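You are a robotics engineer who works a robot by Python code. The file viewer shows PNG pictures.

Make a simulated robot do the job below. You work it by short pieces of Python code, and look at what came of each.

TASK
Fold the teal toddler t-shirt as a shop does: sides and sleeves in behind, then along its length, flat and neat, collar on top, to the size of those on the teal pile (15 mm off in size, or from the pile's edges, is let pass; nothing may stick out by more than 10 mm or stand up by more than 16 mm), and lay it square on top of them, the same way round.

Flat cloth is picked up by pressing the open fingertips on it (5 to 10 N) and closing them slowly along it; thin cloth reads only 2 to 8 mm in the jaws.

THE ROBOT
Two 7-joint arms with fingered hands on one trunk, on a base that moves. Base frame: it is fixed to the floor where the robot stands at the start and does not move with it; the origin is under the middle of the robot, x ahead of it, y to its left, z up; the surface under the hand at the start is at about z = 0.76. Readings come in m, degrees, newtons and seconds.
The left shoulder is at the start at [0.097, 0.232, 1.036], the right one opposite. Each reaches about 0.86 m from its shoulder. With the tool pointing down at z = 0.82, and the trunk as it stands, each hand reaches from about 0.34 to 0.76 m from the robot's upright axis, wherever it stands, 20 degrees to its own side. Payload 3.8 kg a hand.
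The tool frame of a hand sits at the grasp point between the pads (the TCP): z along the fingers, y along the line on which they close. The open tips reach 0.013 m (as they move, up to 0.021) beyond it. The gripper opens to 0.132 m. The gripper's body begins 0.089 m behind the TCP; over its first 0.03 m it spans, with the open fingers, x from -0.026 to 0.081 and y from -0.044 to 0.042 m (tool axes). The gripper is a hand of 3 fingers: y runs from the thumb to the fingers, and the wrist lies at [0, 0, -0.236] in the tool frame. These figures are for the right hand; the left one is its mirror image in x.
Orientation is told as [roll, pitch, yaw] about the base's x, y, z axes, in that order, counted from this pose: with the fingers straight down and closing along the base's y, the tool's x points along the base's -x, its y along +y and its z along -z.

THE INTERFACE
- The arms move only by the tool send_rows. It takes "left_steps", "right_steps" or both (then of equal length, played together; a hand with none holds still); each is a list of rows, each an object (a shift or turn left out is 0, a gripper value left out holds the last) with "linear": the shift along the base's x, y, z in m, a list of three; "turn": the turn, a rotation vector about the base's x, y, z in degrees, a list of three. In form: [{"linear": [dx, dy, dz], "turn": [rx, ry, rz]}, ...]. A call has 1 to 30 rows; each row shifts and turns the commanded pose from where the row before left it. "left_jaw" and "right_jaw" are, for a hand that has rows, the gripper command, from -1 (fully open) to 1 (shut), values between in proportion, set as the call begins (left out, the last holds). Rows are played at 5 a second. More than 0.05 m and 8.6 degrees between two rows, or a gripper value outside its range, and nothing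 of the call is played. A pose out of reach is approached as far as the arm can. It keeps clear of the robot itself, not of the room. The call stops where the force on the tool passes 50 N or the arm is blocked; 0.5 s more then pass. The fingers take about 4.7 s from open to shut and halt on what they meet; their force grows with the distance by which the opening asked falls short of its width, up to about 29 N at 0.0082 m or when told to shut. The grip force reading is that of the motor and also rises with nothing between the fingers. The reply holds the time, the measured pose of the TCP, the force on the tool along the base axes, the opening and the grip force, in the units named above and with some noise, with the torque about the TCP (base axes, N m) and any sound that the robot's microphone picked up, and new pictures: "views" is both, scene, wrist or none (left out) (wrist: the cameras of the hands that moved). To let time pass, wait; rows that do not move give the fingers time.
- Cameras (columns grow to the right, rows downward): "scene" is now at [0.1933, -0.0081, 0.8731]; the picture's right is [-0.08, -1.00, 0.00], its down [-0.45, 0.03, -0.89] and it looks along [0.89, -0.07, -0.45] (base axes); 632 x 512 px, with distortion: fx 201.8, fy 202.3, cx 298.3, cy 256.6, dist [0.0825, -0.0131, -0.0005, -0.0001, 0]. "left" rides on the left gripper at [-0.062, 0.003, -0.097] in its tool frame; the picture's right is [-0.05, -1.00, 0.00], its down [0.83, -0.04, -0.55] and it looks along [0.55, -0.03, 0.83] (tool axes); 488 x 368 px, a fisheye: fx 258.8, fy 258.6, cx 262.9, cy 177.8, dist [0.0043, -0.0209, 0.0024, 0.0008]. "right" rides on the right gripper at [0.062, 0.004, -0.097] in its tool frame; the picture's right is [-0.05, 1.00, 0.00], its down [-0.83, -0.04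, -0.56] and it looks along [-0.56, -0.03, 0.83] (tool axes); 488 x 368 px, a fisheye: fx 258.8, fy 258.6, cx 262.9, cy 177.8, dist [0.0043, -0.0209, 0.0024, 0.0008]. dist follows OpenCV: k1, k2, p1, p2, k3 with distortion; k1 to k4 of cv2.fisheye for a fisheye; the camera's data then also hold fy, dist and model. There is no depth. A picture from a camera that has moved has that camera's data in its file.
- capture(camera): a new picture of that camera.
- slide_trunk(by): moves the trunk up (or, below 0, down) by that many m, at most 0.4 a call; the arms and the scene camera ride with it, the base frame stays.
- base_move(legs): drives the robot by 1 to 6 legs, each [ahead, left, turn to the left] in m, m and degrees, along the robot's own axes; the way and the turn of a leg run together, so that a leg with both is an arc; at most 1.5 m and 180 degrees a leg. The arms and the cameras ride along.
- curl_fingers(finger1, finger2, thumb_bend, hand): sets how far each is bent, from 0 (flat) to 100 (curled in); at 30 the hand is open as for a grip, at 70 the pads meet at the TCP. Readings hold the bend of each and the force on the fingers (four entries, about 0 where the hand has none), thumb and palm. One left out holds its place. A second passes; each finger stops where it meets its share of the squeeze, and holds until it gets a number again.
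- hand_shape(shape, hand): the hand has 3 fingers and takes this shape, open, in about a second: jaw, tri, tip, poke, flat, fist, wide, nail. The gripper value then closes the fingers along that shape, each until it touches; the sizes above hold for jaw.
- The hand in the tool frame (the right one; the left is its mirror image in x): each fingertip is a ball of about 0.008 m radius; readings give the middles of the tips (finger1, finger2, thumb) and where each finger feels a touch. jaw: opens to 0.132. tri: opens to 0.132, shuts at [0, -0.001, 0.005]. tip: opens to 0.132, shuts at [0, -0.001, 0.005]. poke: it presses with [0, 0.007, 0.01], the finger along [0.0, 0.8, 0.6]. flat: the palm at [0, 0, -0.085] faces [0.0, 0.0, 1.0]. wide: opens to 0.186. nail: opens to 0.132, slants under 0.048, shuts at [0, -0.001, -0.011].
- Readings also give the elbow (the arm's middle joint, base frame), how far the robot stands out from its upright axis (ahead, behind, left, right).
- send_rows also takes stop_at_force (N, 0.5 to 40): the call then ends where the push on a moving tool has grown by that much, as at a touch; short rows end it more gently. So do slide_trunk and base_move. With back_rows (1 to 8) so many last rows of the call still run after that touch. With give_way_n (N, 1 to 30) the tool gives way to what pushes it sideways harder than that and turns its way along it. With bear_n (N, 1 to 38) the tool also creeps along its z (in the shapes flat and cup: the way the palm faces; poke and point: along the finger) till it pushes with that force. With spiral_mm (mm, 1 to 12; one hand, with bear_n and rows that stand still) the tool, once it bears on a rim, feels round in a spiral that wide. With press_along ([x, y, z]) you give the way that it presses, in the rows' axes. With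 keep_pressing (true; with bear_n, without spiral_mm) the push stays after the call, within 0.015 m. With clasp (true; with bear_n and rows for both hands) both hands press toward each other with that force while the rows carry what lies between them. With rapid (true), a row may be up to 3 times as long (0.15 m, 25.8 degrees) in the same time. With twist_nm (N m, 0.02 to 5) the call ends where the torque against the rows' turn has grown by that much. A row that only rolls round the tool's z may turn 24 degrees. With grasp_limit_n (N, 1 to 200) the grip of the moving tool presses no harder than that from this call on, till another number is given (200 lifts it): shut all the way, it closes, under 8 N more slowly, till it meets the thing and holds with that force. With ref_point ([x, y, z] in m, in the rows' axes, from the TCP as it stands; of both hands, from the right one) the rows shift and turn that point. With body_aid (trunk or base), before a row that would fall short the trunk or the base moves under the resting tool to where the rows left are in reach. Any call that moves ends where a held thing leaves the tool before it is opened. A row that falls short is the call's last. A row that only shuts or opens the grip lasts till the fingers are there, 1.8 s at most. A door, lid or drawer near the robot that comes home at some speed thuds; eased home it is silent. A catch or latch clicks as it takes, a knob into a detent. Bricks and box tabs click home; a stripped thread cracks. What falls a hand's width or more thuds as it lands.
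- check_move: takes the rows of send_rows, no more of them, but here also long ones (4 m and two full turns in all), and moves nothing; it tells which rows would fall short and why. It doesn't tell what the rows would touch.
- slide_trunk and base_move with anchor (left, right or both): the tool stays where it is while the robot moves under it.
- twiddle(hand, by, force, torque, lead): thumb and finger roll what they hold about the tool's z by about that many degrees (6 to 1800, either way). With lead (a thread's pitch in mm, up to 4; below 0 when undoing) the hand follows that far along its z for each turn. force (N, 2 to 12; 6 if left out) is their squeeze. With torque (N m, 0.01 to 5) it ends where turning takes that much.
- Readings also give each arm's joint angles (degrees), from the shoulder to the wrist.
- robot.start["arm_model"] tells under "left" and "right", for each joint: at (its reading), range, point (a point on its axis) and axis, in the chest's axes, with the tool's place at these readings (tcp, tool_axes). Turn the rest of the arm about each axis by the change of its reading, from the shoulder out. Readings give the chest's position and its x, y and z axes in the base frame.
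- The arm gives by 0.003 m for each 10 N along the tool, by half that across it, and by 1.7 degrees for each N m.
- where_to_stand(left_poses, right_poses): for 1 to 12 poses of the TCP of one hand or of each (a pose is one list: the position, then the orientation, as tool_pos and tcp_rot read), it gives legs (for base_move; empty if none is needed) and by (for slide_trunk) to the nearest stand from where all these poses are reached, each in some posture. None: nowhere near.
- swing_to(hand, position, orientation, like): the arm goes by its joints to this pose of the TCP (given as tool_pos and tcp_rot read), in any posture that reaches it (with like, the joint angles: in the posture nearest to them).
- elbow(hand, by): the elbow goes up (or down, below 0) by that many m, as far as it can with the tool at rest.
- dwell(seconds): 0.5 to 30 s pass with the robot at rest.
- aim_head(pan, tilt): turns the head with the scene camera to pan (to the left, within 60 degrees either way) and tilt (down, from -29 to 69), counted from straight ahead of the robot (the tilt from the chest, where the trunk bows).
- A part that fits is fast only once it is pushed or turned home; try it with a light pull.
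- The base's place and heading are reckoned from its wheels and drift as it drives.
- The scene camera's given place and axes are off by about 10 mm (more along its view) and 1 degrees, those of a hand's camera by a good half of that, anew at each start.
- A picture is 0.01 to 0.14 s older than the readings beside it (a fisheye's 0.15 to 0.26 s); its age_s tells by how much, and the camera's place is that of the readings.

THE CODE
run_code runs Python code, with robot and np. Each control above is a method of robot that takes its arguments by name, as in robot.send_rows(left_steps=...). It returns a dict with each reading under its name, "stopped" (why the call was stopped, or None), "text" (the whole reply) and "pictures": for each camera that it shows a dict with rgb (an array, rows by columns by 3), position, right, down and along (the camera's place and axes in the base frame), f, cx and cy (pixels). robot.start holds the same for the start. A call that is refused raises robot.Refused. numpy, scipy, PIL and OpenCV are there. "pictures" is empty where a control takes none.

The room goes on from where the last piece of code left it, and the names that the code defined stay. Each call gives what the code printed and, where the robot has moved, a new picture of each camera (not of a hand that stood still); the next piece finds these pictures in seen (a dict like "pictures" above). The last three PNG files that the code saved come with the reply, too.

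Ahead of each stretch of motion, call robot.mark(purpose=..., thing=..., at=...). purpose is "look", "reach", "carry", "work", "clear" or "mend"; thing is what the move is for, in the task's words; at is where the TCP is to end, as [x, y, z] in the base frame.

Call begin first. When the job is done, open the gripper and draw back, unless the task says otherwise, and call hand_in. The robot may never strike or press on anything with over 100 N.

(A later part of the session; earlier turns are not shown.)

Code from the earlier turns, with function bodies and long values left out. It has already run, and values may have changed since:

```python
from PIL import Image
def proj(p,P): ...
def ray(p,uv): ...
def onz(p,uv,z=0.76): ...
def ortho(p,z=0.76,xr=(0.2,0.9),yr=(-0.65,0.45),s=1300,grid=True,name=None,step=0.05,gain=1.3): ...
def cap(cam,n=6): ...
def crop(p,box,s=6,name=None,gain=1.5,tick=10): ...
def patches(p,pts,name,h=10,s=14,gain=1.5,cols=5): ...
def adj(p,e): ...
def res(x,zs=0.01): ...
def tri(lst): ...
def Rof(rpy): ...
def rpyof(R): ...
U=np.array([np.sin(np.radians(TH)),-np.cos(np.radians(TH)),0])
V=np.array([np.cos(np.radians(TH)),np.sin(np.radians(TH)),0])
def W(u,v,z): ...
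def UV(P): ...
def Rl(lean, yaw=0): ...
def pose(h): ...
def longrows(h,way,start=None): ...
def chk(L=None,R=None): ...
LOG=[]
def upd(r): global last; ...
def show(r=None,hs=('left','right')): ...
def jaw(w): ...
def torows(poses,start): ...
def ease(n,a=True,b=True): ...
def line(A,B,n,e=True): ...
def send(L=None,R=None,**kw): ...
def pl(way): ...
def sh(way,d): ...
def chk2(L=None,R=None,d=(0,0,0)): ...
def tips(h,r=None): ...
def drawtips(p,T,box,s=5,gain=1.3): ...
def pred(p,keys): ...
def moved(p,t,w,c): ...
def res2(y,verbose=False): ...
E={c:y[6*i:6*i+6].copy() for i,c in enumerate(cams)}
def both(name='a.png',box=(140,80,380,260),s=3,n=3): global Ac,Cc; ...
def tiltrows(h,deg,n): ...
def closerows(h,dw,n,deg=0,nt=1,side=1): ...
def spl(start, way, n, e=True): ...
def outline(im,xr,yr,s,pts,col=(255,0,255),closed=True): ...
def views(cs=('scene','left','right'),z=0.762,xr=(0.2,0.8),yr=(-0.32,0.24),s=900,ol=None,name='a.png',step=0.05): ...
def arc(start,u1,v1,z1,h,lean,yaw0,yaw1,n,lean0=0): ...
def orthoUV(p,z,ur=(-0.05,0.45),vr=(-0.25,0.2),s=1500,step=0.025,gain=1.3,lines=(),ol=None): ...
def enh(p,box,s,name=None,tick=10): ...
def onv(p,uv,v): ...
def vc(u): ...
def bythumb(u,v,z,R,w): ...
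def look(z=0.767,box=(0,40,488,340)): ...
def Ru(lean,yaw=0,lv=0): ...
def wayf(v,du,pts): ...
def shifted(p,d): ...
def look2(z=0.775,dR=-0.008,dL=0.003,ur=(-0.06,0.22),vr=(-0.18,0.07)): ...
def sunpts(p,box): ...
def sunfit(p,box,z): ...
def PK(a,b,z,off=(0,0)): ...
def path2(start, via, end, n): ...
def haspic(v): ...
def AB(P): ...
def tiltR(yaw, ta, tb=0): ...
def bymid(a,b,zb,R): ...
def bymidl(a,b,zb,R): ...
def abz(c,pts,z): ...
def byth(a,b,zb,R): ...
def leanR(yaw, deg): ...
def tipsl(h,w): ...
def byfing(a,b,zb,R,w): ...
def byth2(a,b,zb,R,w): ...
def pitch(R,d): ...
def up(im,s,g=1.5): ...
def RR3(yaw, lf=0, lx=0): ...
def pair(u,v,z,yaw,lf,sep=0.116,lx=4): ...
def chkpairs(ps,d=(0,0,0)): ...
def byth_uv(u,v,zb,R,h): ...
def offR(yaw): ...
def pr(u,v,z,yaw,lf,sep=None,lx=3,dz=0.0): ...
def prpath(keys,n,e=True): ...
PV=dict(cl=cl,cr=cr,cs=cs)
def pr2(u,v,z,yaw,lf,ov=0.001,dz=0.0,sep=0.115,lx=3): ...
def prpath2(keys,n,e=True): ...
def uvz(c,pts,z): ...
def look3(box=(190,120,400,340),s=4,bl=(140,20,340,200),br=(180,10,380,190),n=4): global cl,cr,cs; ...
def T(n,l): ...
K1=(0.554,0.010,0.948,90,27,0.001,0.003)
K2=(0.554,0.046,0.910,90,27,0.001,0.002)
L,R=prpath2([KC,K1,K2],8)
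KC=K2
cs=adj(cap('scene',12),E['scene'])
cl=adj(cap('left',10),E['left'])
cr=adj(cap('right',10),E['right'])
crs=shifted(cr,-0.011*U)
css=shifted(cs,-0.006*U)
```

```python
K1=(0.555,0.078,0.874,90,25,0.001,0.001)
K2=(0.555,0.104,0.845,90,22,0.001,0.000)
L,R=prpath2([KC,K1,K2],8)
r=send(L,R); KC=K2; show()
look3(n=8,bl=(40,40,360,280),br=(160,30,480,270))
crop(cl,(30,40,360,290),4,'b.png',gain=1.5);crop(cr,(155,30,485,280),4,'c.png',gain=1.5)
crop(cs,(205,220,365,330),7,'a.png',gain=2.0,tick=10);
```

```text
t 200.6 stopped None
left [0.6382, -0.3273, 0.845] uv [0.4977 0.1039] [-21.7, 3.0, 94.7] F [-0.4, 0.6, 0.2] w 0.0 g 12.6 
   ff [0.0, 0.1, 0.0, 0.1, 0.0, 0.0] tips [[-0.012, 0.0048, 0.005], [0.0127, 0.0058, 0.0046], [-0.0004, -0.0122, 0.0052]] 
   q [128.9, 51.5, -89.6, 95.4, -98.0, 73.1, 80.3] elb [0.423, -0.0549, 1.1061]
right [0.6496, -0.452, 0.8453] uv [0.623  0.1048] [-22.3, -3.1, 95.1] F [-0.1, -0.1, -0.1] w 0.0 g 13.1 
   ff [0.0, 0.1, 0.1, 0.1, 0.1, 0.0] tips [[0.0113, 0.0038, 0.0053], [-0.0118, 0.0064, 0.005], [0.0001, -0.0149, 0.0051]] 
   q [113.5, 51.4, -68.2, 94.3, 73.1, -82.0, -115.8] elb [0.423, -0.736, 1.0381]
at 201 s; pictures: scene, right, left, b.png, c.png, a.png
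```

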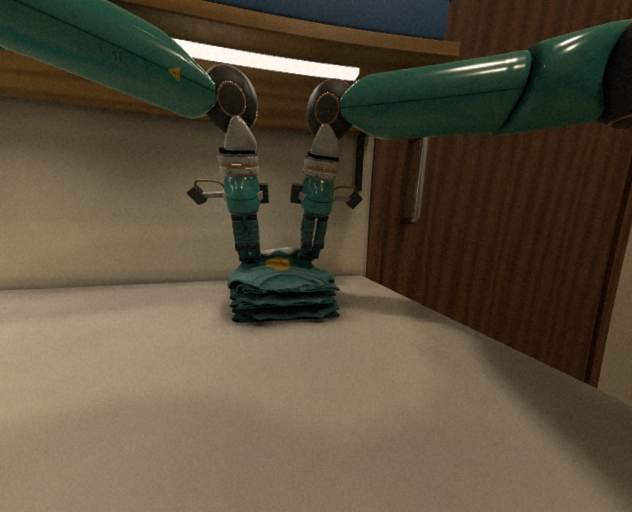

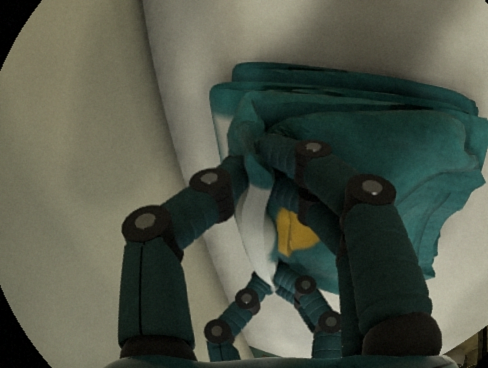

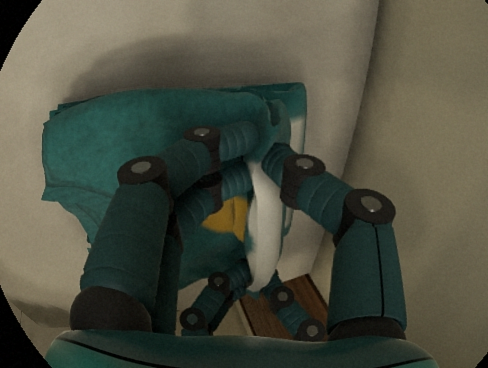

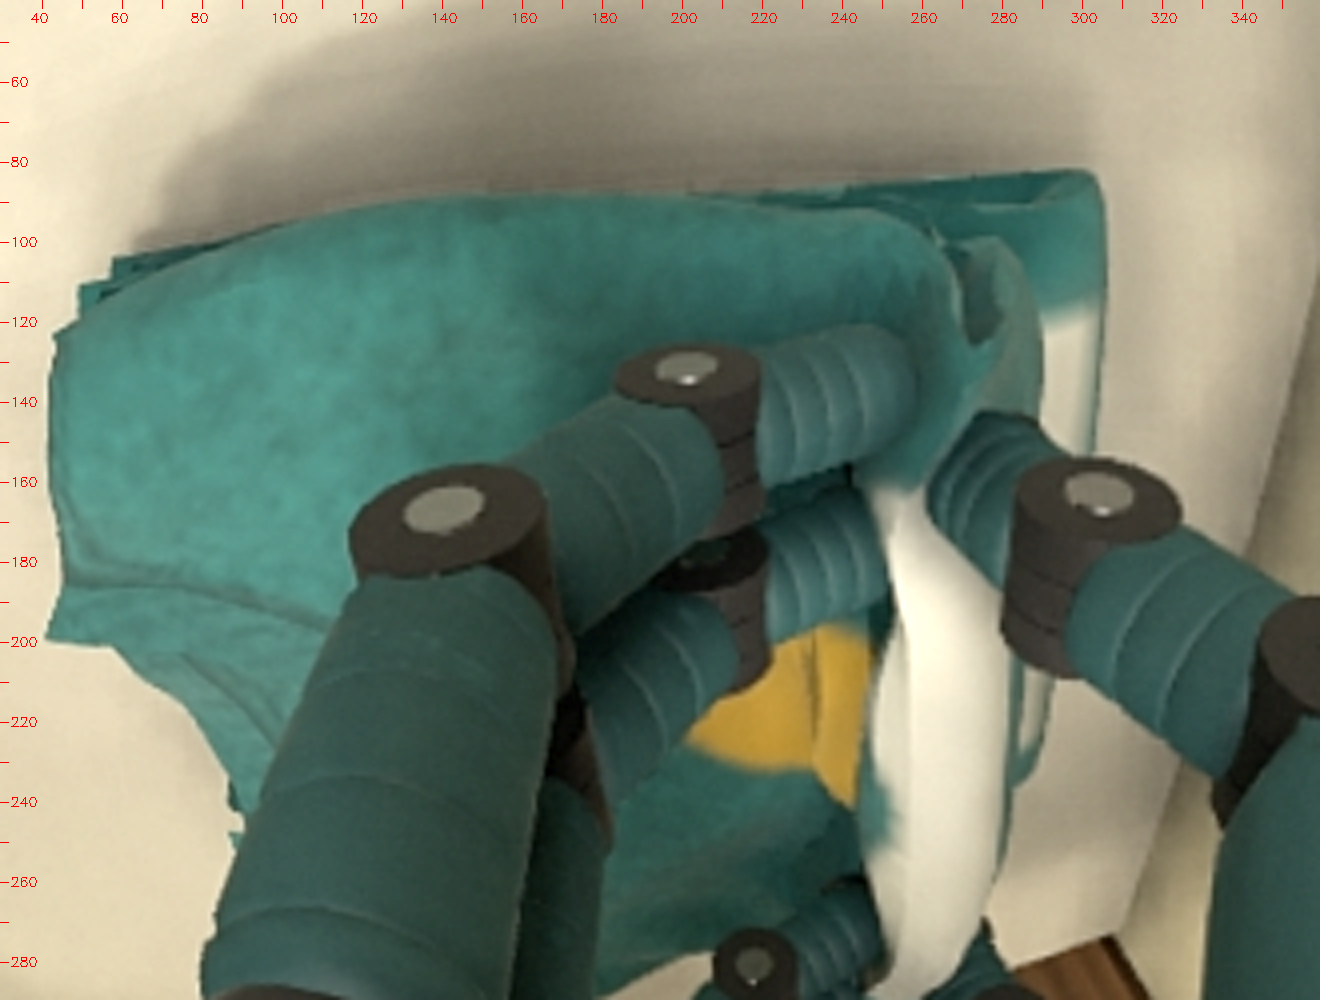

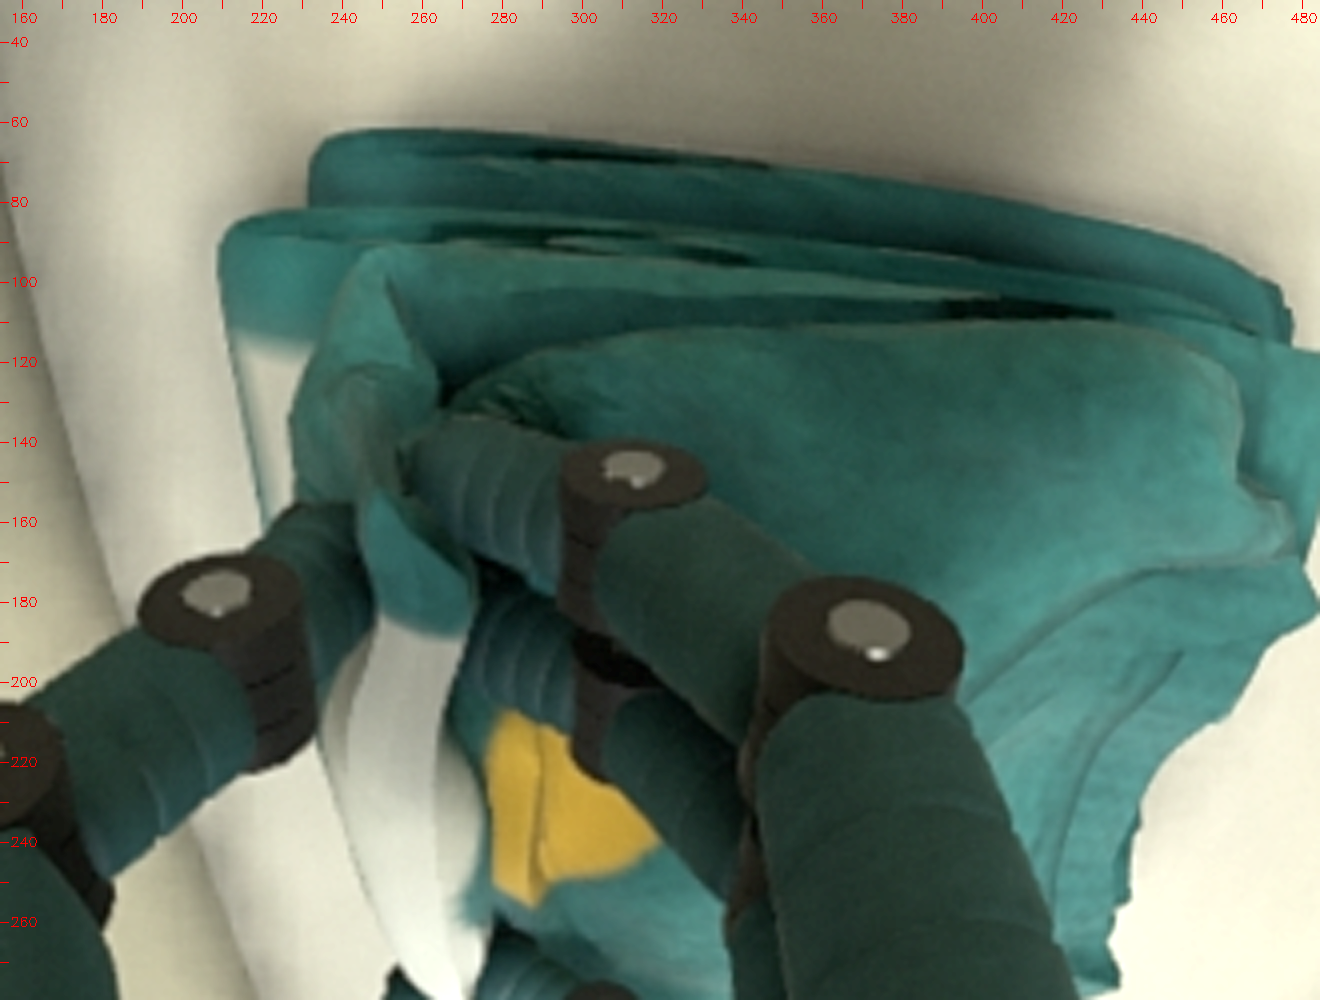

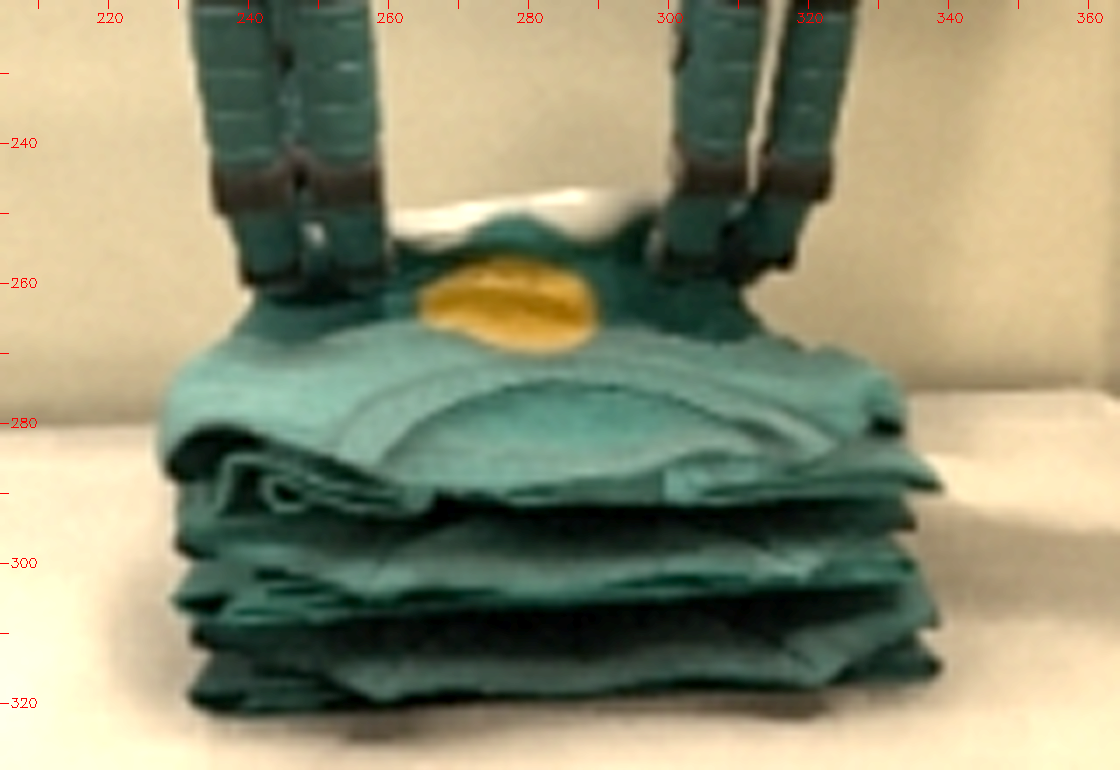

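```python
crs=shifted(cr,-0.011*U); css=shifted(cs,-0.006*U)
T('tipL',[(css,(262,292.5)),(cl,(41,199))])
T('tipR',[(css,(323,289)),(crs,(485,182))])
print('loop R',uvz(crs,[(248,92),(240,100)],0.80),uvz(crs,[(228,135)],0.825),'pile',uvz(crs,[(210,92),(218,140)],0.787))
print('loop L',uvz(cl,[(280,99),(288,115),(289,140)],0.81),uvz(cl,[(289,130)],0.825),'pile',uvz(cl,[(305,90),(304,150)],0.787))
def zat(c,px,v):
    d=ray(c,[px])[0]; p=c['position']; t=(v-UV(p)[1])/(d@V); X=p+t*d; return np.round([UV(X)[0],v,X[2]],4)
for px,v in [((240,281),0.0),((232,273),0.04),((245,268),0.06),((262,266),0.06),((295,266),0.06),((325,269),0.04),((332,276),0.01),((277,263),0.09),((280,248),0.105),((280,291),-0.012),((280,274),0.03)]:
    print(px,zat(css,px,v))
# knuckles in the tool frame
def toolpt(c,h,px,x):
    p,R=pose(h); d=R.T@ray(c,[px])[0]; o=R.T@(c['position']-p); return np.round(o+d*(x-o[0])/d[0],4)
print('thumb k1',toolpt(cl,'left',(304,163),-0.011),'k2',toolpt(cl,'left',(370,203),-0.011),'fing k1',toolpt(cl,'left',(201,131),-0.023),'k2',toolpt(cl,'left',(141,167),-0.023))
```

```text
tipL [ 0.5207 -0.0297] 0.809 [[0.1, -0.1], [-0.1, -0.2]]
tipR [ 0.61   -0.0229] 0.8085 [[-1.1, -0.4], [1.4, -2.3]]
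loop R [[638.0, 134.0], [632.0, 140.0]] [[619.0, 137.0]] pile [[632.0, 171.0], [591.0, 171.0]]
loop L [[479.0, 133.0], [490.0, 140.0], [509.0, 143.0]] [[493.0, 134.0]] pile [[481.0, 165.0], [534.0, 173.0]]
(240, 281) [0.4877 0.     0.8191]
(232, 273) [0.4701 0.04   0.8232]
(245, 268) [0.4895 0.06   0.8272]
(262, 266) [0.5196 0.06   0.83  ]
(295, 266) [0.5807 0.06   0.8284]
(325, 269) [0.6333 0.04   0.8252]
(332, 276) [0.6367 0.01   0.8192]
(277, 263) [0.5486 0.09   0.8297]
(280, 248) [0.5559 0.105  0.8582]
(280, 291) [ 0.5472 -0.012   0.8042]
(280, 274) [0.5503 0.03   0.8209]
thumb k1 [-0.011  -0.0218 -0.0166] k2 [-0.011  -0.0427 -0.0426] fing k1 [-0.023   0.0213 -0.0145] k2 [-0.023   0.036  -0.0432]
at 201 s; pictures: none, as the robot has not moved
```

```python
K1=(0.555,0.113,0.842,90,22,0.001,0.0)
L,R=prpath2([KC,K1],2,e=False); r=send(L,R); KC=K1
robot.mark(purpose='work',thing='teal t-shirt',at=[float(a) for a in W(0.555,0.145,0.848)])
K2=(0.555,0.145,0.848,90,22,0.001,0.0)
L,R=prpath2([KC,K2],10,e=False)
r=send(L,R,left_jaw=jaw(0.045),right_jaw=jaw(0.045),grasp_limit_n=200); KC=K2; show()
def look4(n=8,bl=(30,40,360,290),br=(155,30,485,280),bs=(205,220,365,330)):
    global cs,cl,cr,crs,css
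    cs=adj(cap('scene',n),E['scene']); cl=adj(cap('left',n),E['left']); cr=adj(cap('right',n),E['right'])
    crs=shifted(cr,-0.011*U); css=shifted(cs,-0.006*U)
    crop(cs,bs,7,'a.png',gain=2.0,tick=10); crop(cl,bl,4,'b.png',gain=1.5); crop(cr,br,4,'c.png',gain=1.5)
look4(bl=(0,40,340,300),br=(150,30,488,290))
```

```text
t 204.0 stopped None
left [0.6792, -0.3226, 0.8486] uv [0.4965 0.1452] [-22.1, 3.1, 94.7] F [-0.7, 0.9, -0.3] w 0.0465 g 0.1 
   ff [0.0, 0.1, 0.0, 0.0, 0.1, 0.1] tips [[-0.0122, 0.0306, 0.0047], [0.0122, 0.0304, 0.0045], [0.0006, -0.0315, 0.0044]] 
   q [127.8, 48.9, -88.8, 85.2, -97.0, 72.2, 72.5] elb [0.4291, -0.068, 1.0981]
right [0.6911, -0.4484, 0.848] uv [0.6228 0.1465] [-21.8, -2.6, 94.8] F [0.0, 0.1, -0.3] w 0.0462 g 0.0 
   ff [0.1, 0.0, 0.1, 0.0, 0.0, 0.0] tips [[0.0119, 0.0307, 0.0045], [-0.0117, 0.0302, 0.005], [0.0001, -0.0324, 0.0041]] 
   q [115.0, 46.5, -68.3, 81.5, 73.7, -81.2, -123.5] elb [0.432, -0.709, 1.0379]
at 204 s; pictures: scene, right, left, a.png, b.png, c.png
```

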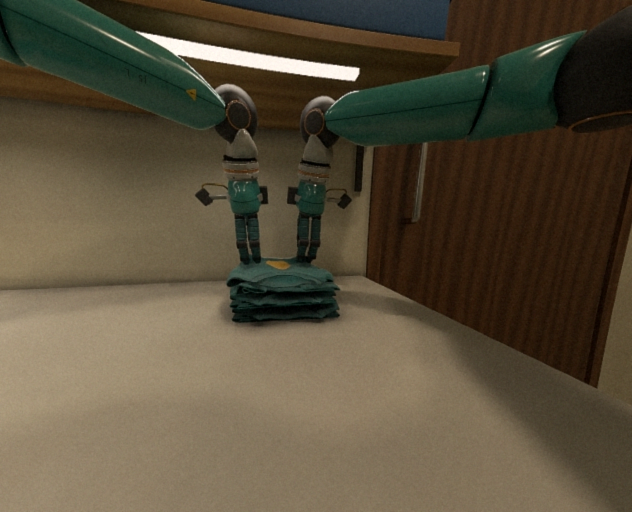

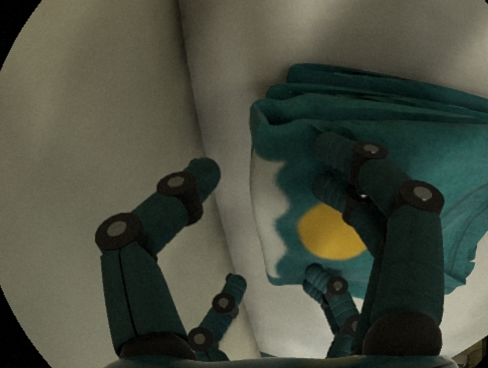

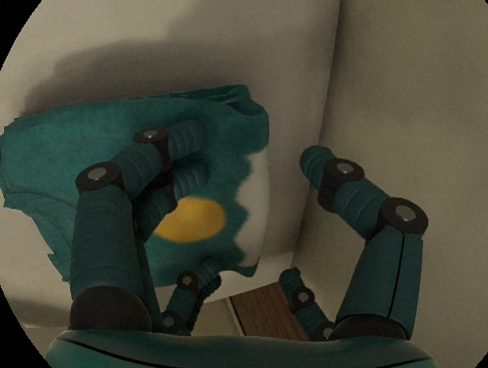

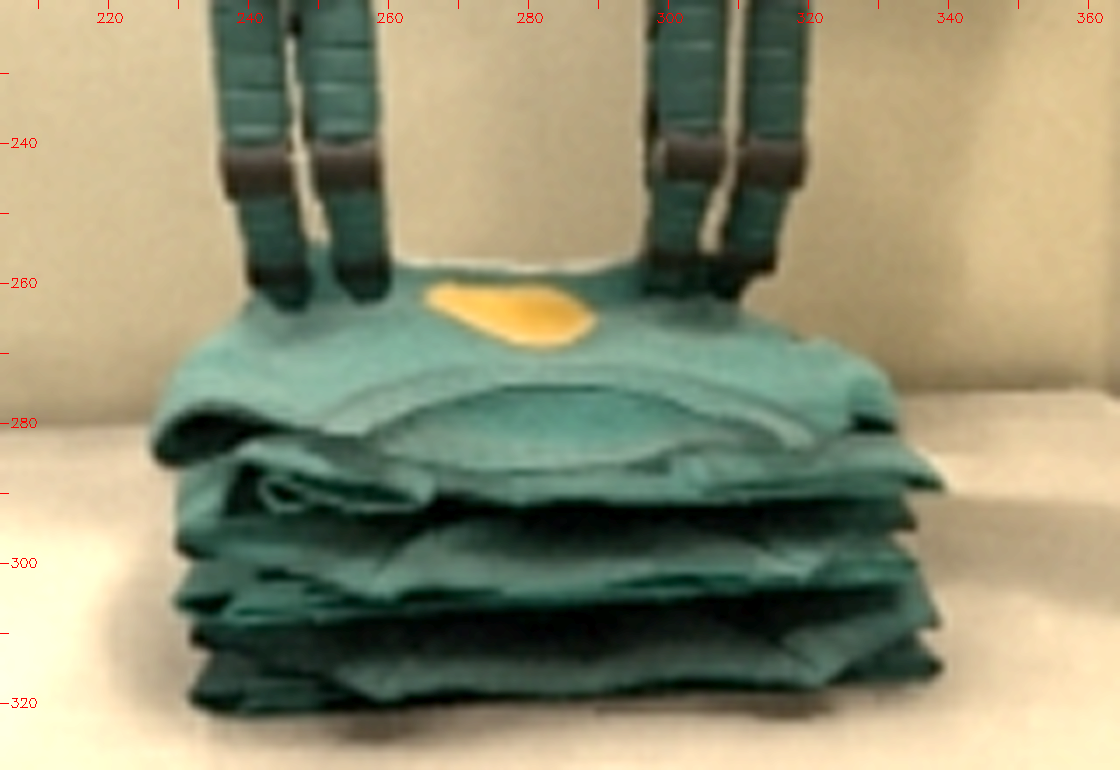

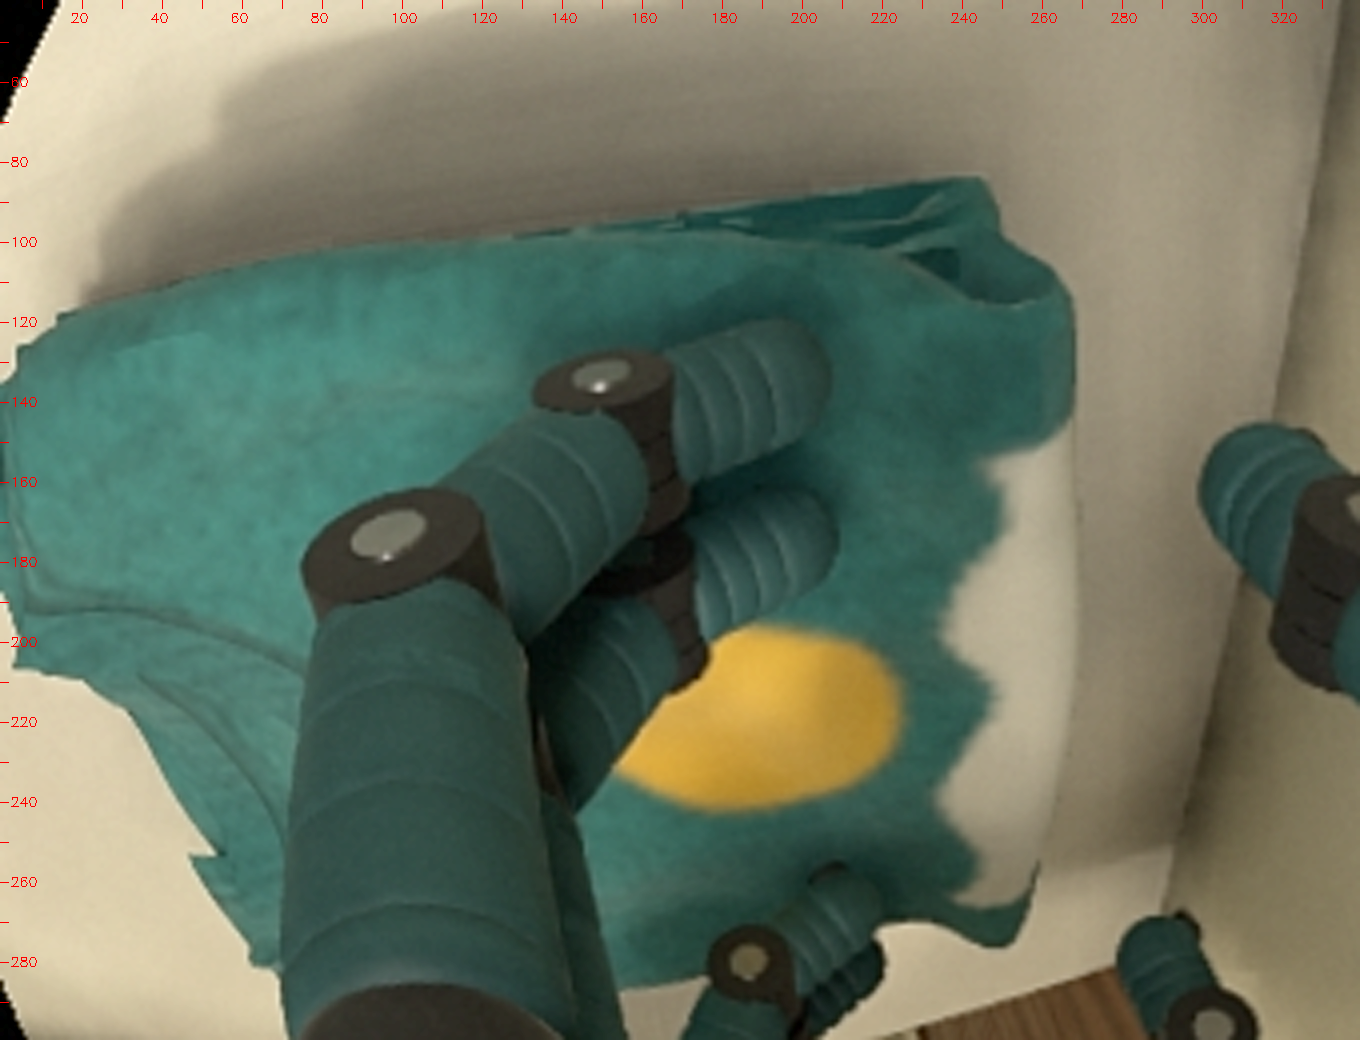

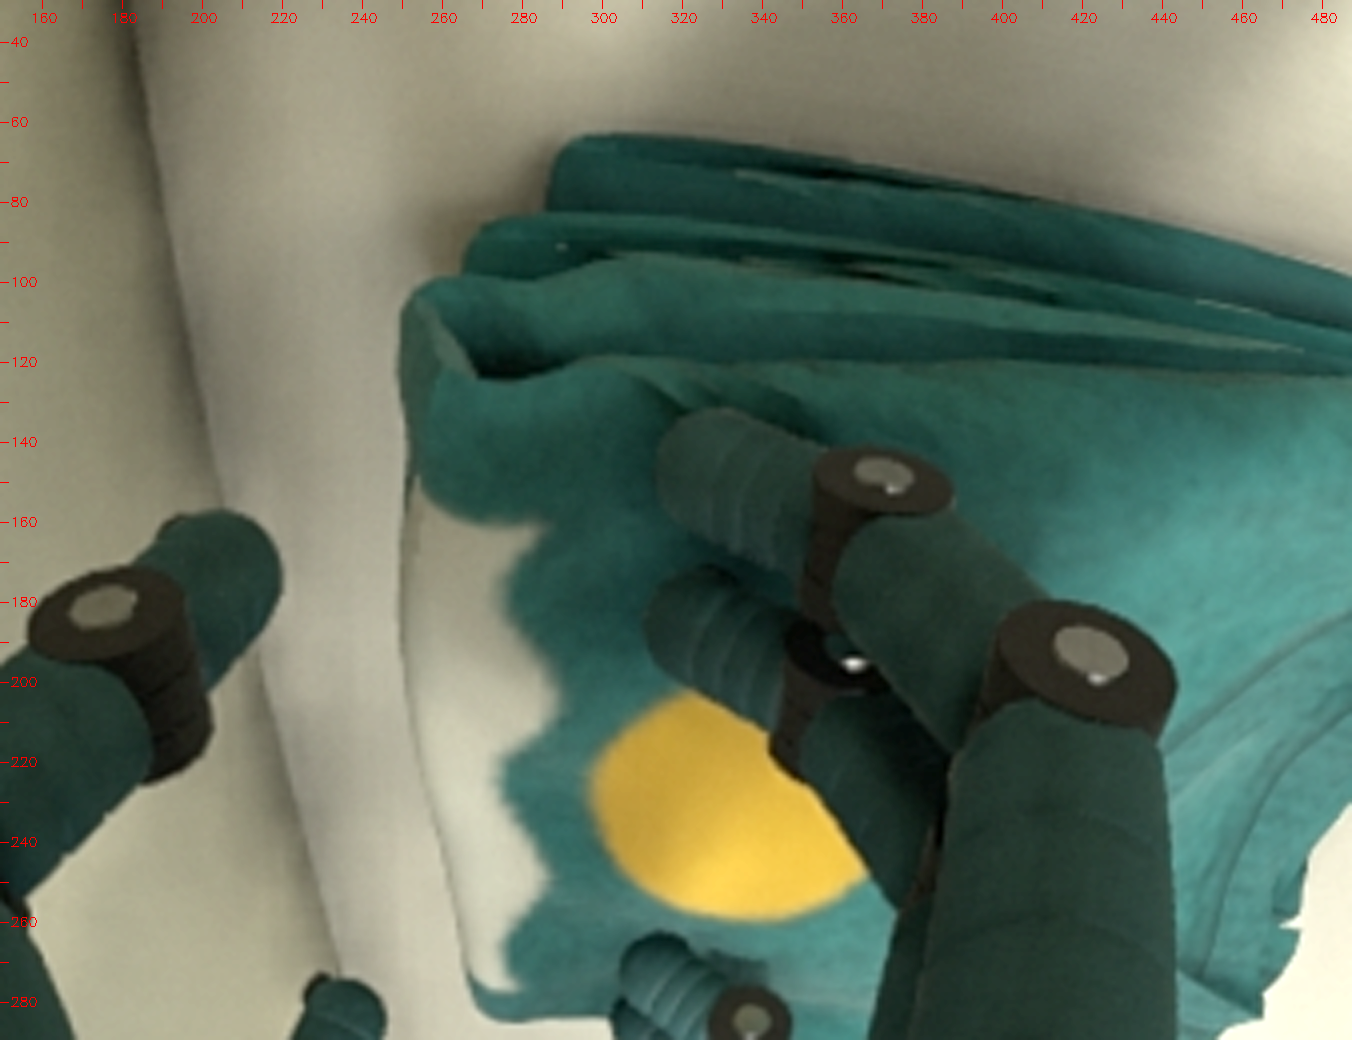

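```python
for n,l in [('cloud dip L',[(cl,(234,199)),(crs,(287,250))]),('cloud peak mid',[(cl,(248,214)),(crs,(274,224))]),('cloud dip R',[(cl,(232,240)),(crs,(289,203))]),
 ('cloud corner L',[(cl,(243,155)),(crs,(281,277))]),('cloud corner R',[(cl,(237,265)),(crs,(287,161))]),
 ('sun far',[(cl,(225,218)),(crs,(296,227))])]:
    T(n,l)
for px,v in [((240,278),0.01),((232,272),0.04),((245,266),0.08),((262,262),0.09),((295,264),0.08),((322,268),0.05),((330,273),0.02),((277,263),0.10),((280,257),0.15),((280,291),-0.012),((280,274),0.04)]:
    print(px,zat(css,px,v))
print('fold L',uvz(cl,[(267,120),(268,150),(267,200),(262,245)],0.82),'fold R',uvz(crs,[(249,115),(251,160),(250,200),(262,260)],0.82))
print('pile', uvz(cl,[(248,92)],0.77),uvz(crs,[(266,95)],0.787),uvz(crs,[(287,75)],0.77))
print('tipL',uvz(cl,[(3,206)],0.813),'tips', np.round(UV(tips('left')),3), tips('left')[:,2])
Image.fromarray(np.hstack([orthoUV(cl,0.825,(0.45,0.67),(-0.05,0.21),3000,gain=1.7),orthoUV(crs,0.825,(0.45,0.67),(-0.05,0.21),3000,gain=1.7)])).save('a.png')
```

```text
cloud dip L [0.533  0.1413] 0.832 [[0.5, -0.0], [0.4, -0.0]]
cloud peak mid [0.5536 0.1525] 0.8278 [[0.1, 0.0], [0.1, -0.0]]
cloud dip R [0.5772 0.1409] 0.8284 [[0.8, -0.0], [1.0, 0.0]]
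cloud corner L [0.499  0.1449] 0.8363 [[0.6, 0.0], [0.4, -0.0]]
cloud corner R [0.6094 0.1427] 0.8302 [[-0.8, 0.0], [-1.2, 0.0]]
sun far [0.5541 0.1365] 0.8264 [[0.6, -0.0], [0.6, 0.0]]
(240, 278) [0.4865 0.01   0.8213]
(232, 272) [0.4702 0.04   0.8249]
(245, 266) [0.4876 0.08   0.8272]
(262, 262) [0.5191 0.09   0.8324]
(295, 264) [0.5836 0.08   0.8286]
(322, 268) [0.6305 0.05   0.8252]
(330, 273) [0.6364 0.02   0.8222]
(277, 263) [0.5491 0.1    0.828 ]
(280, 257) [0.5589 0.15   0.833 ]
(280, 291) [ 0.5472 -0.012   0.8042]
(280, 274) [0.551  0.04   0.8186]
fold L [[488.0, 165.0], [509.0, 167.0], [552.0, 170.0], [605.0, 170.0]] fold R [[630.0, 167.0], [599.0, 169.0], [564.0, 173.0], [491.0, 169.0]]
pile [[487.0, 170.0]] [[631.0, 169.0]] [[641.0, 159.0]]
tipL [[518.0, -24.0]] tips [[0.485 0.119]
 [0.509 0.119]
 [0.497 0.176]] [0.83209631 0.833676   0.85639541]
at 204 s; pictures: a.png
```

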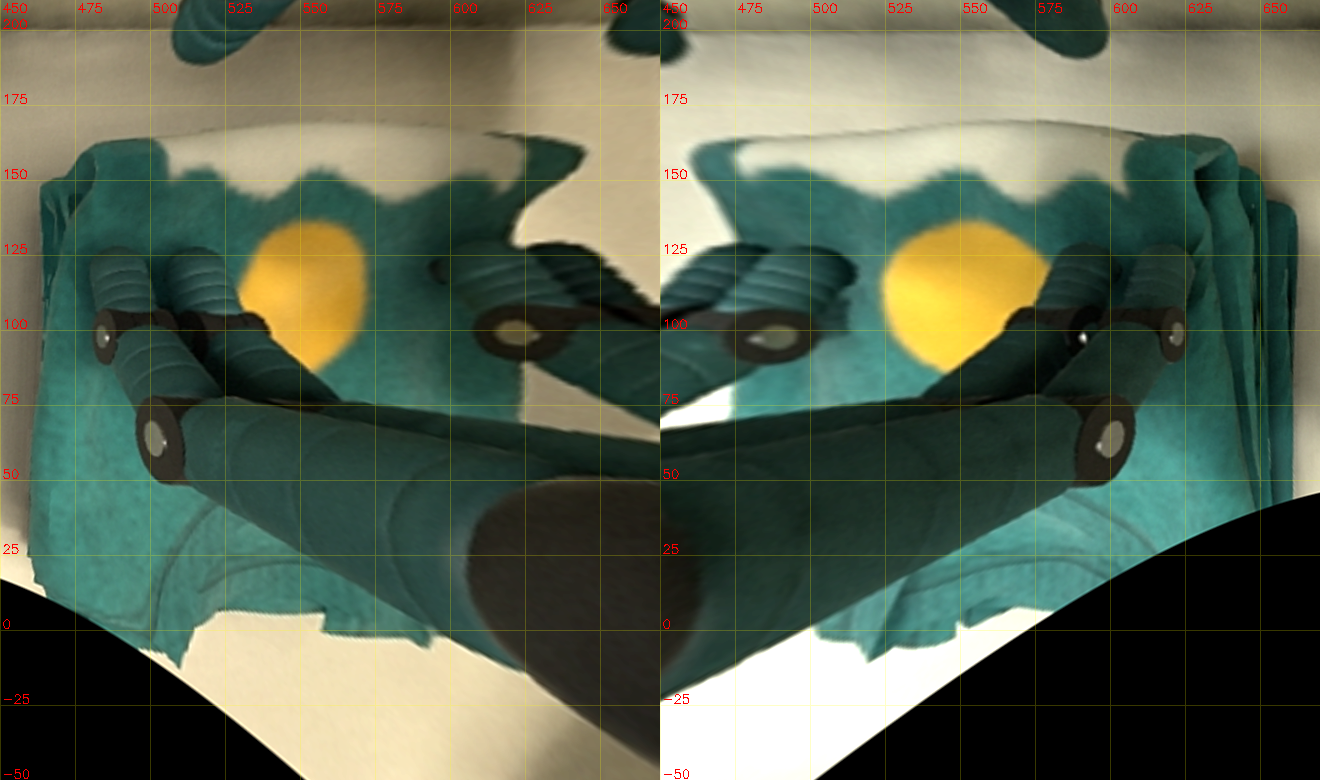

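```python
robot.mark(purpose='work',thing='teal t-shirt',at=[float(a) for a in W(0.555,0.125,0.829)])
K1=(0.555,0.139,0.840,90,22,0.001,0.0)
K2=(0.555,0.124,0.829,90,22,0.001,0.0)
L,R=prpath2([KC,K1,K2],6)
r=send(L,R); KC=K2; show()
look4(bl=(0,40,340,300),br=(150,30,488,290))
```

```text
t 205.7 stopped None
left [0.6591, -0.3261, 0.8305] uv [0.4983 0.1248] [-21.8, 3.1, 94.7] F [1.5, 0.9, 4.0] w 0.044 g 0.2 
   ff [0.1, 0.0, 0.0, 0.0, 0.0, 0.0] tips [[-0.0126, 0.0287, 0.0049], [0.0115, 0.0272, 0.0049], [0.0006, -0.0315, 0.0044]] 
   q [127.2, 49.6, -90.6, 90.3, -98.6, 70.8, 77.3] elb [0.428, -0.063, 1.0961]
right [0.6703, -0.4512, 0.8298] uv [0.6239 0.1255] [-22.2, -3.1, 94.8] F [1.2, 0.1, 2.6] w 0.0452 g 0.1 
   ff [0.0, 0.1, 0.0, 0.0, 0.0, 0.0] tips [[0.0119, 0.0281, 0.0053], [-0.0118, 0.0299, 0.0048], [0.0001, -0.0324, 0.0041]] 
   q [113.2, 49.3, -70.1, 88.6, 72.7, -79.1, -118.6] elb [0.427, -0.7259, 1.0331]
at 206 s; pictures: scene, right, left, a.png, b.png, c.png
```

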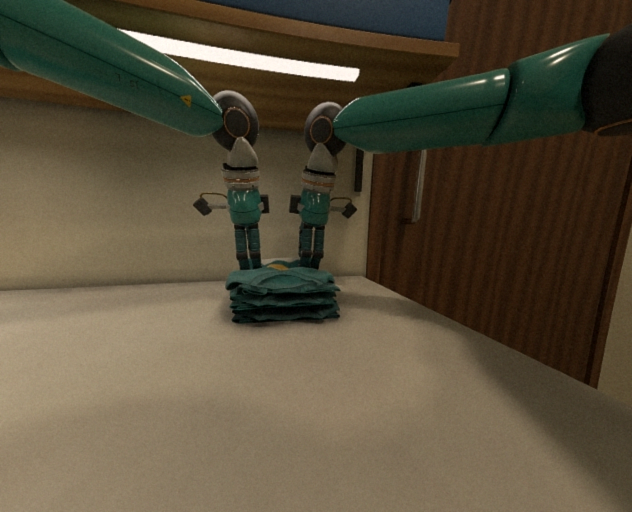

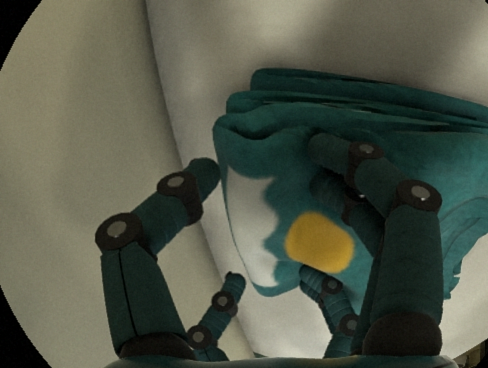

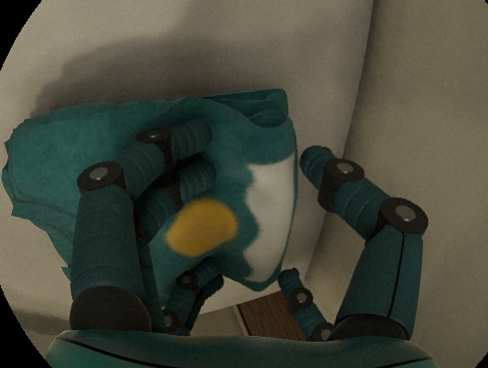

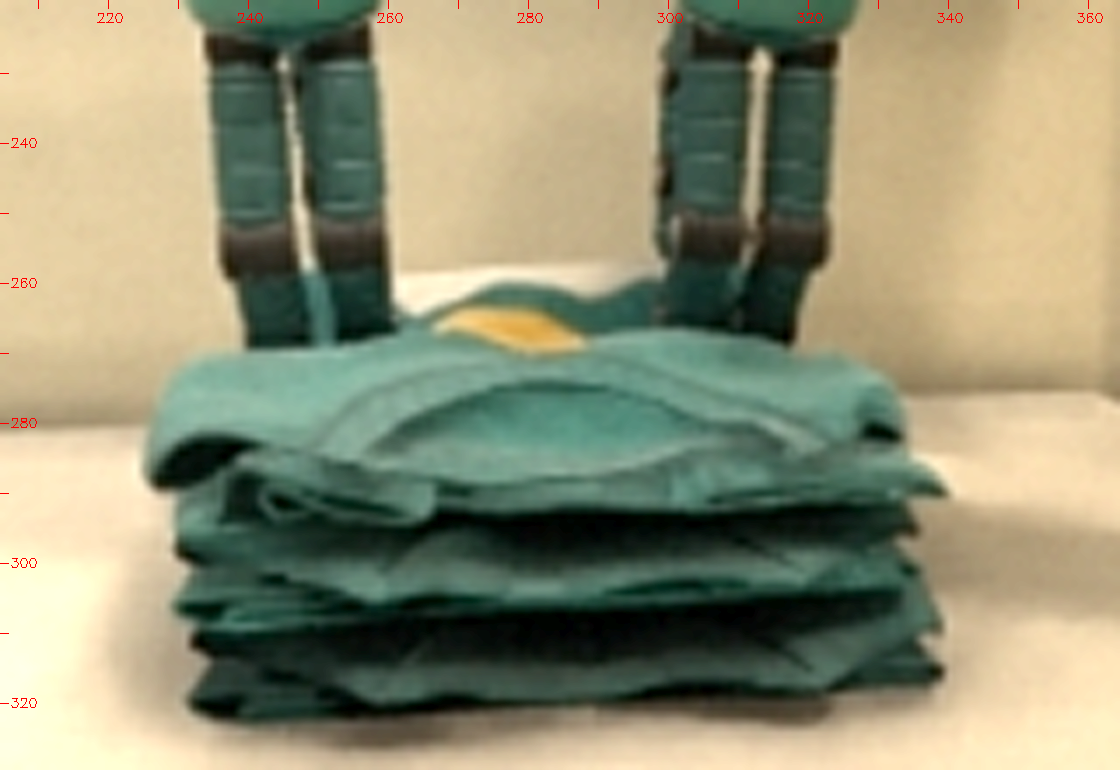

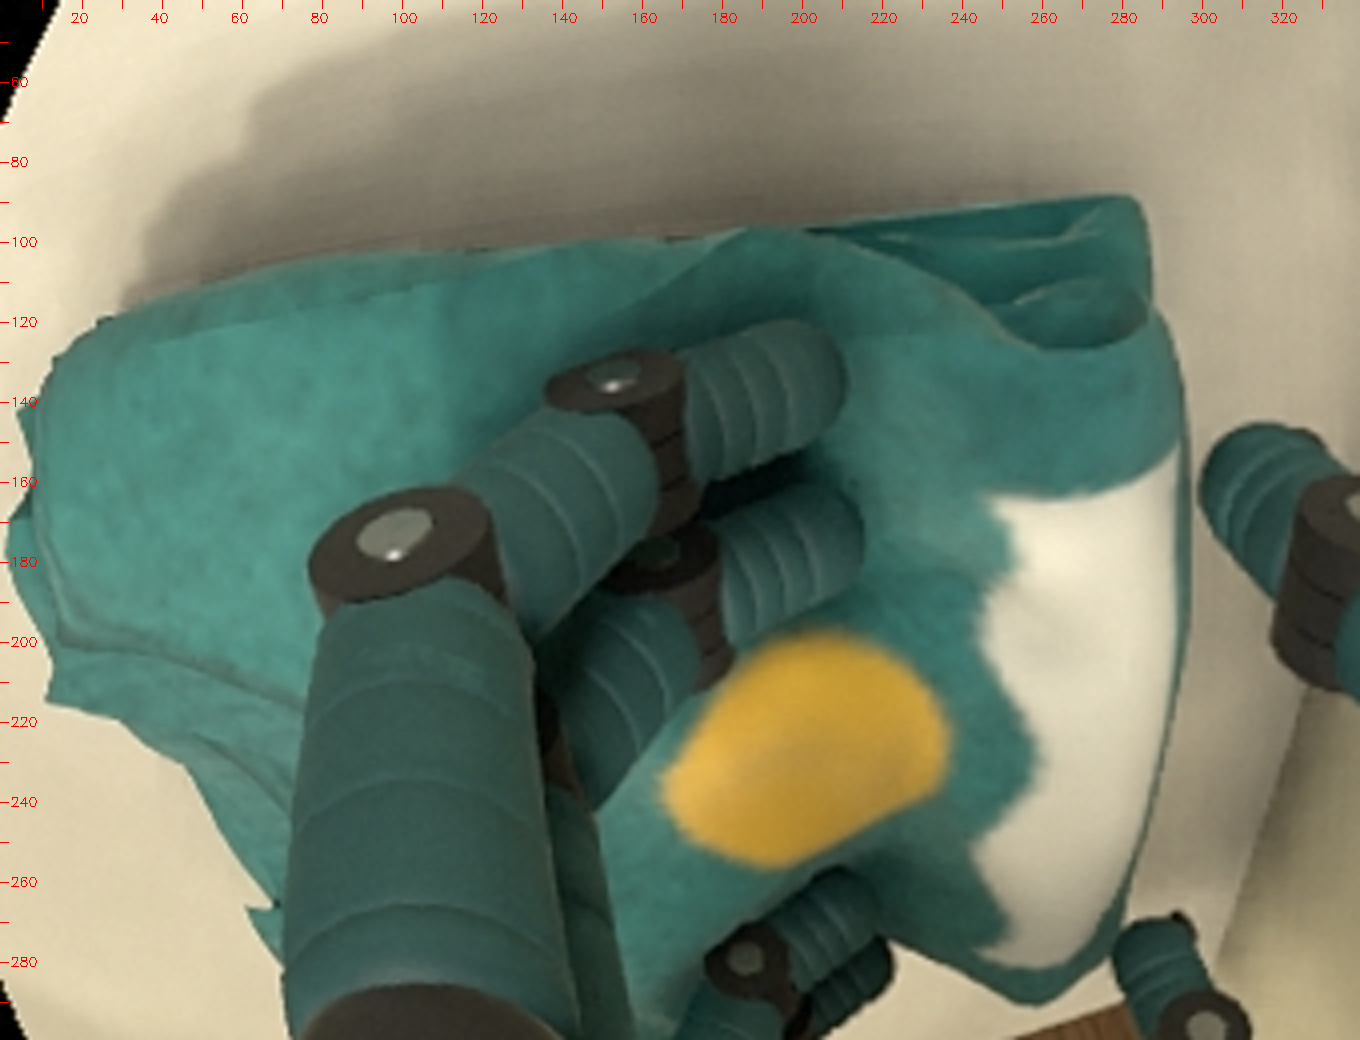

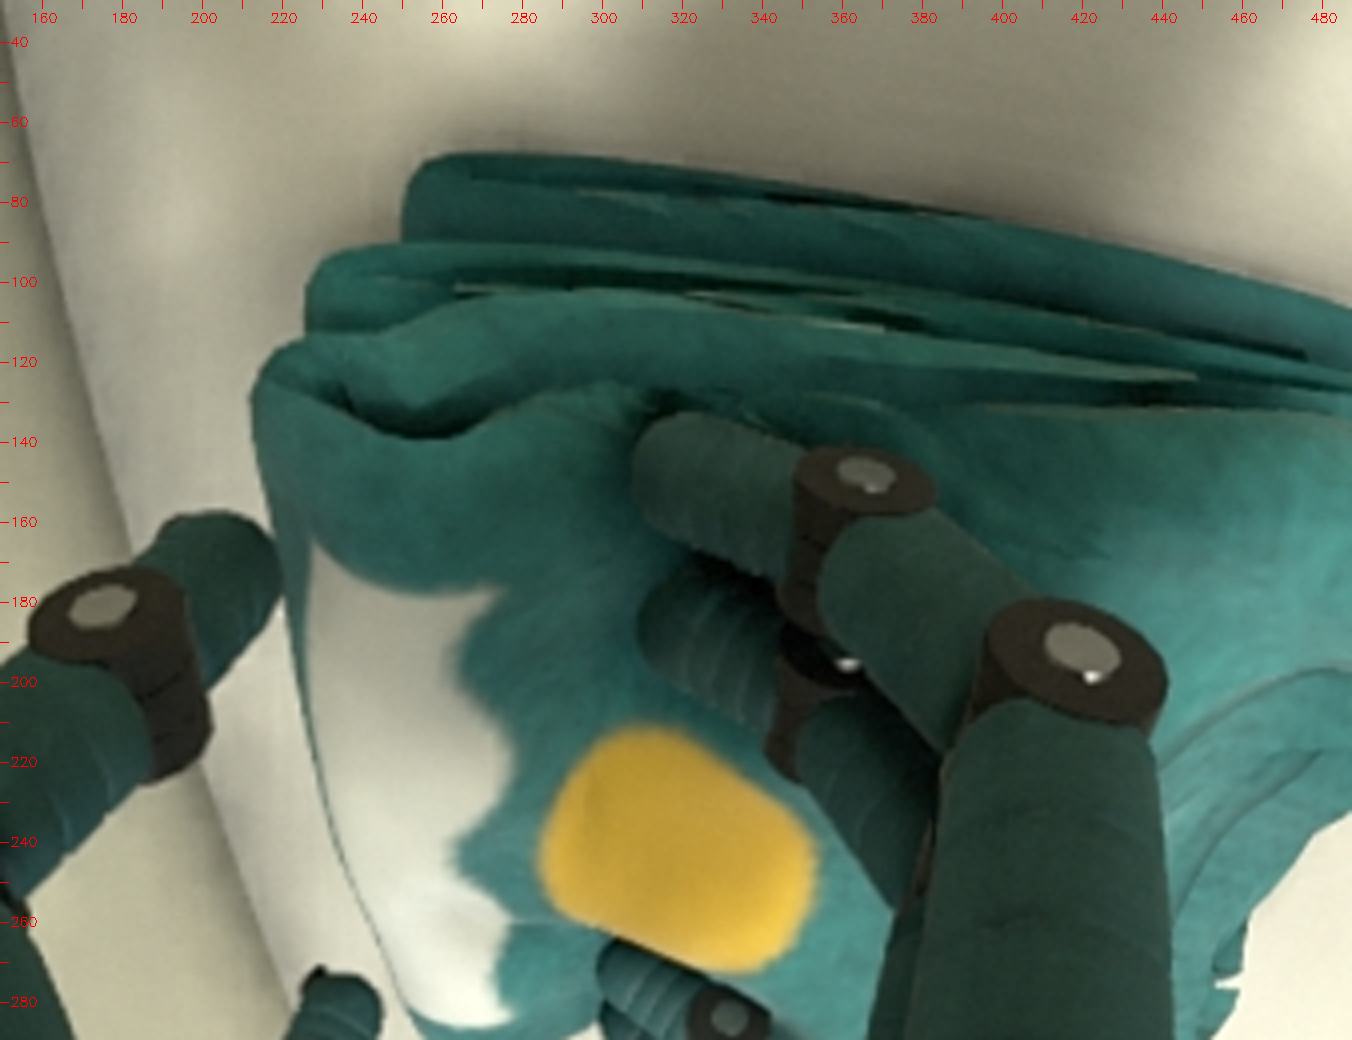

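```python
g=dict(globals())
for k,v in g.items():
    if isinstance(v,dict) and 'rgb' in v: print(k,v['rgb'].shape,v.get('r',{}).get('time_s'),np.round(UV(v['position']),3),round(v['position'][2],3))
    elif isinstance(v,dict) and any(isinstance(x,dict) and 'rgb' in x for x in v.values()):
        print(k,{kk:(x.get('r',{}).get('time_s')) for kk,x in v.items() if isinstance(x,dict) and 'rgb' in x})
print([(i,r.get('time_s'),list(r['pictures'])) for i,r in enumerate(LOG) if r.get('pictures')])
crop(PV['cs'],(205,220,365,330),7,'a.png',gain=2.0)
for px,v in [((240,285),0.10),((280,280),0.17),((280,291),0.03)]:
    print(px,zat(shifted(PV['cs'],-0.006*U),px,v))
```

```text
seen {'scene': None, 'right': None, 'left': None}
p (512, 632, 3) None [ 0.529 -0.319] 0.908
P0 {'scene': None, 'right': None, 'left': None}
A0 {'scene': None, 'right': None, 'left': None}
C0 {'scene': None, 'right': None, 'left': None}
A1 {'scene': None, 'right': None, 'left': None}
C1 {'scene': None, 'right': None, 'left': None}
A2 {'scene': None, 'right': None, 'left': None}
C2 {'scene': None, 'right': None, 'left': None}
Ac {'scene': None, 'right': None, 'left': None}
Cc {'scene': None, 'right': None, 'left': None}
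Aprev (512, 632, 3) None [ 0.186 -0.386] 0.874
Q1 (368, 488, 3) None [ 0.365 -0.26 ] 1.121
Q0 (368, 488, 3) None [ 0.321 -0.186] 1.121
S0 (512, 632, 3) None [ 0.191 -0.339] 0.91
S1 (512, 632, 3) None [ 0.19  -0.339] 0.91
Cstrip {'scene': None, 'right': None, 'left': None}
B0 {'scene': None, 'right': None, 'left': None}
cl (368, 488, 3) None [0.427 0.085] 0.929
cr (368, 488, 3) None [0.7   0.086] 0.924
cs (512, 632, 3) None [ 0.533 -0.311] 0.9
M0 {'cl': None, 'cr': None, 'cs': None}
M1 {'cl': None, 'cr': None, 'cs': None}
M2 {'cl': None, 'cr': None, 'cs': None}
M3 {'cl': None, 'cr': None, 'cs': None}
M4 {'cl': None, 'cr': None, 'cs': None}
M5 {'cl': None, 'cr': None, 'cs': None}
crs (368, 488, 3) None [0.689 0.086] 0.924
M6 {'cl': None, 'cr': None, 'cs': None}
M7 {'cl': None, 'cr': None, 'cs': None}
PV {'cl': None, 'cr': None, 'cs': None}
css (512, 632, 3) None [ 0.527 -0.311] 0.9
[(0, 1.5, ['scene']), (16, 34.4, ['scene']), (18, 38.1, ['scene']), (89, 176.3, ['scene'])]
(240, 285) [0.4748 0.1    0.7846]
(280, 280) [0.5598 0.17   0.7732]
(280, 291) [0.5501 0.03   0.7904]
at 206 s; pictures: a.png
```

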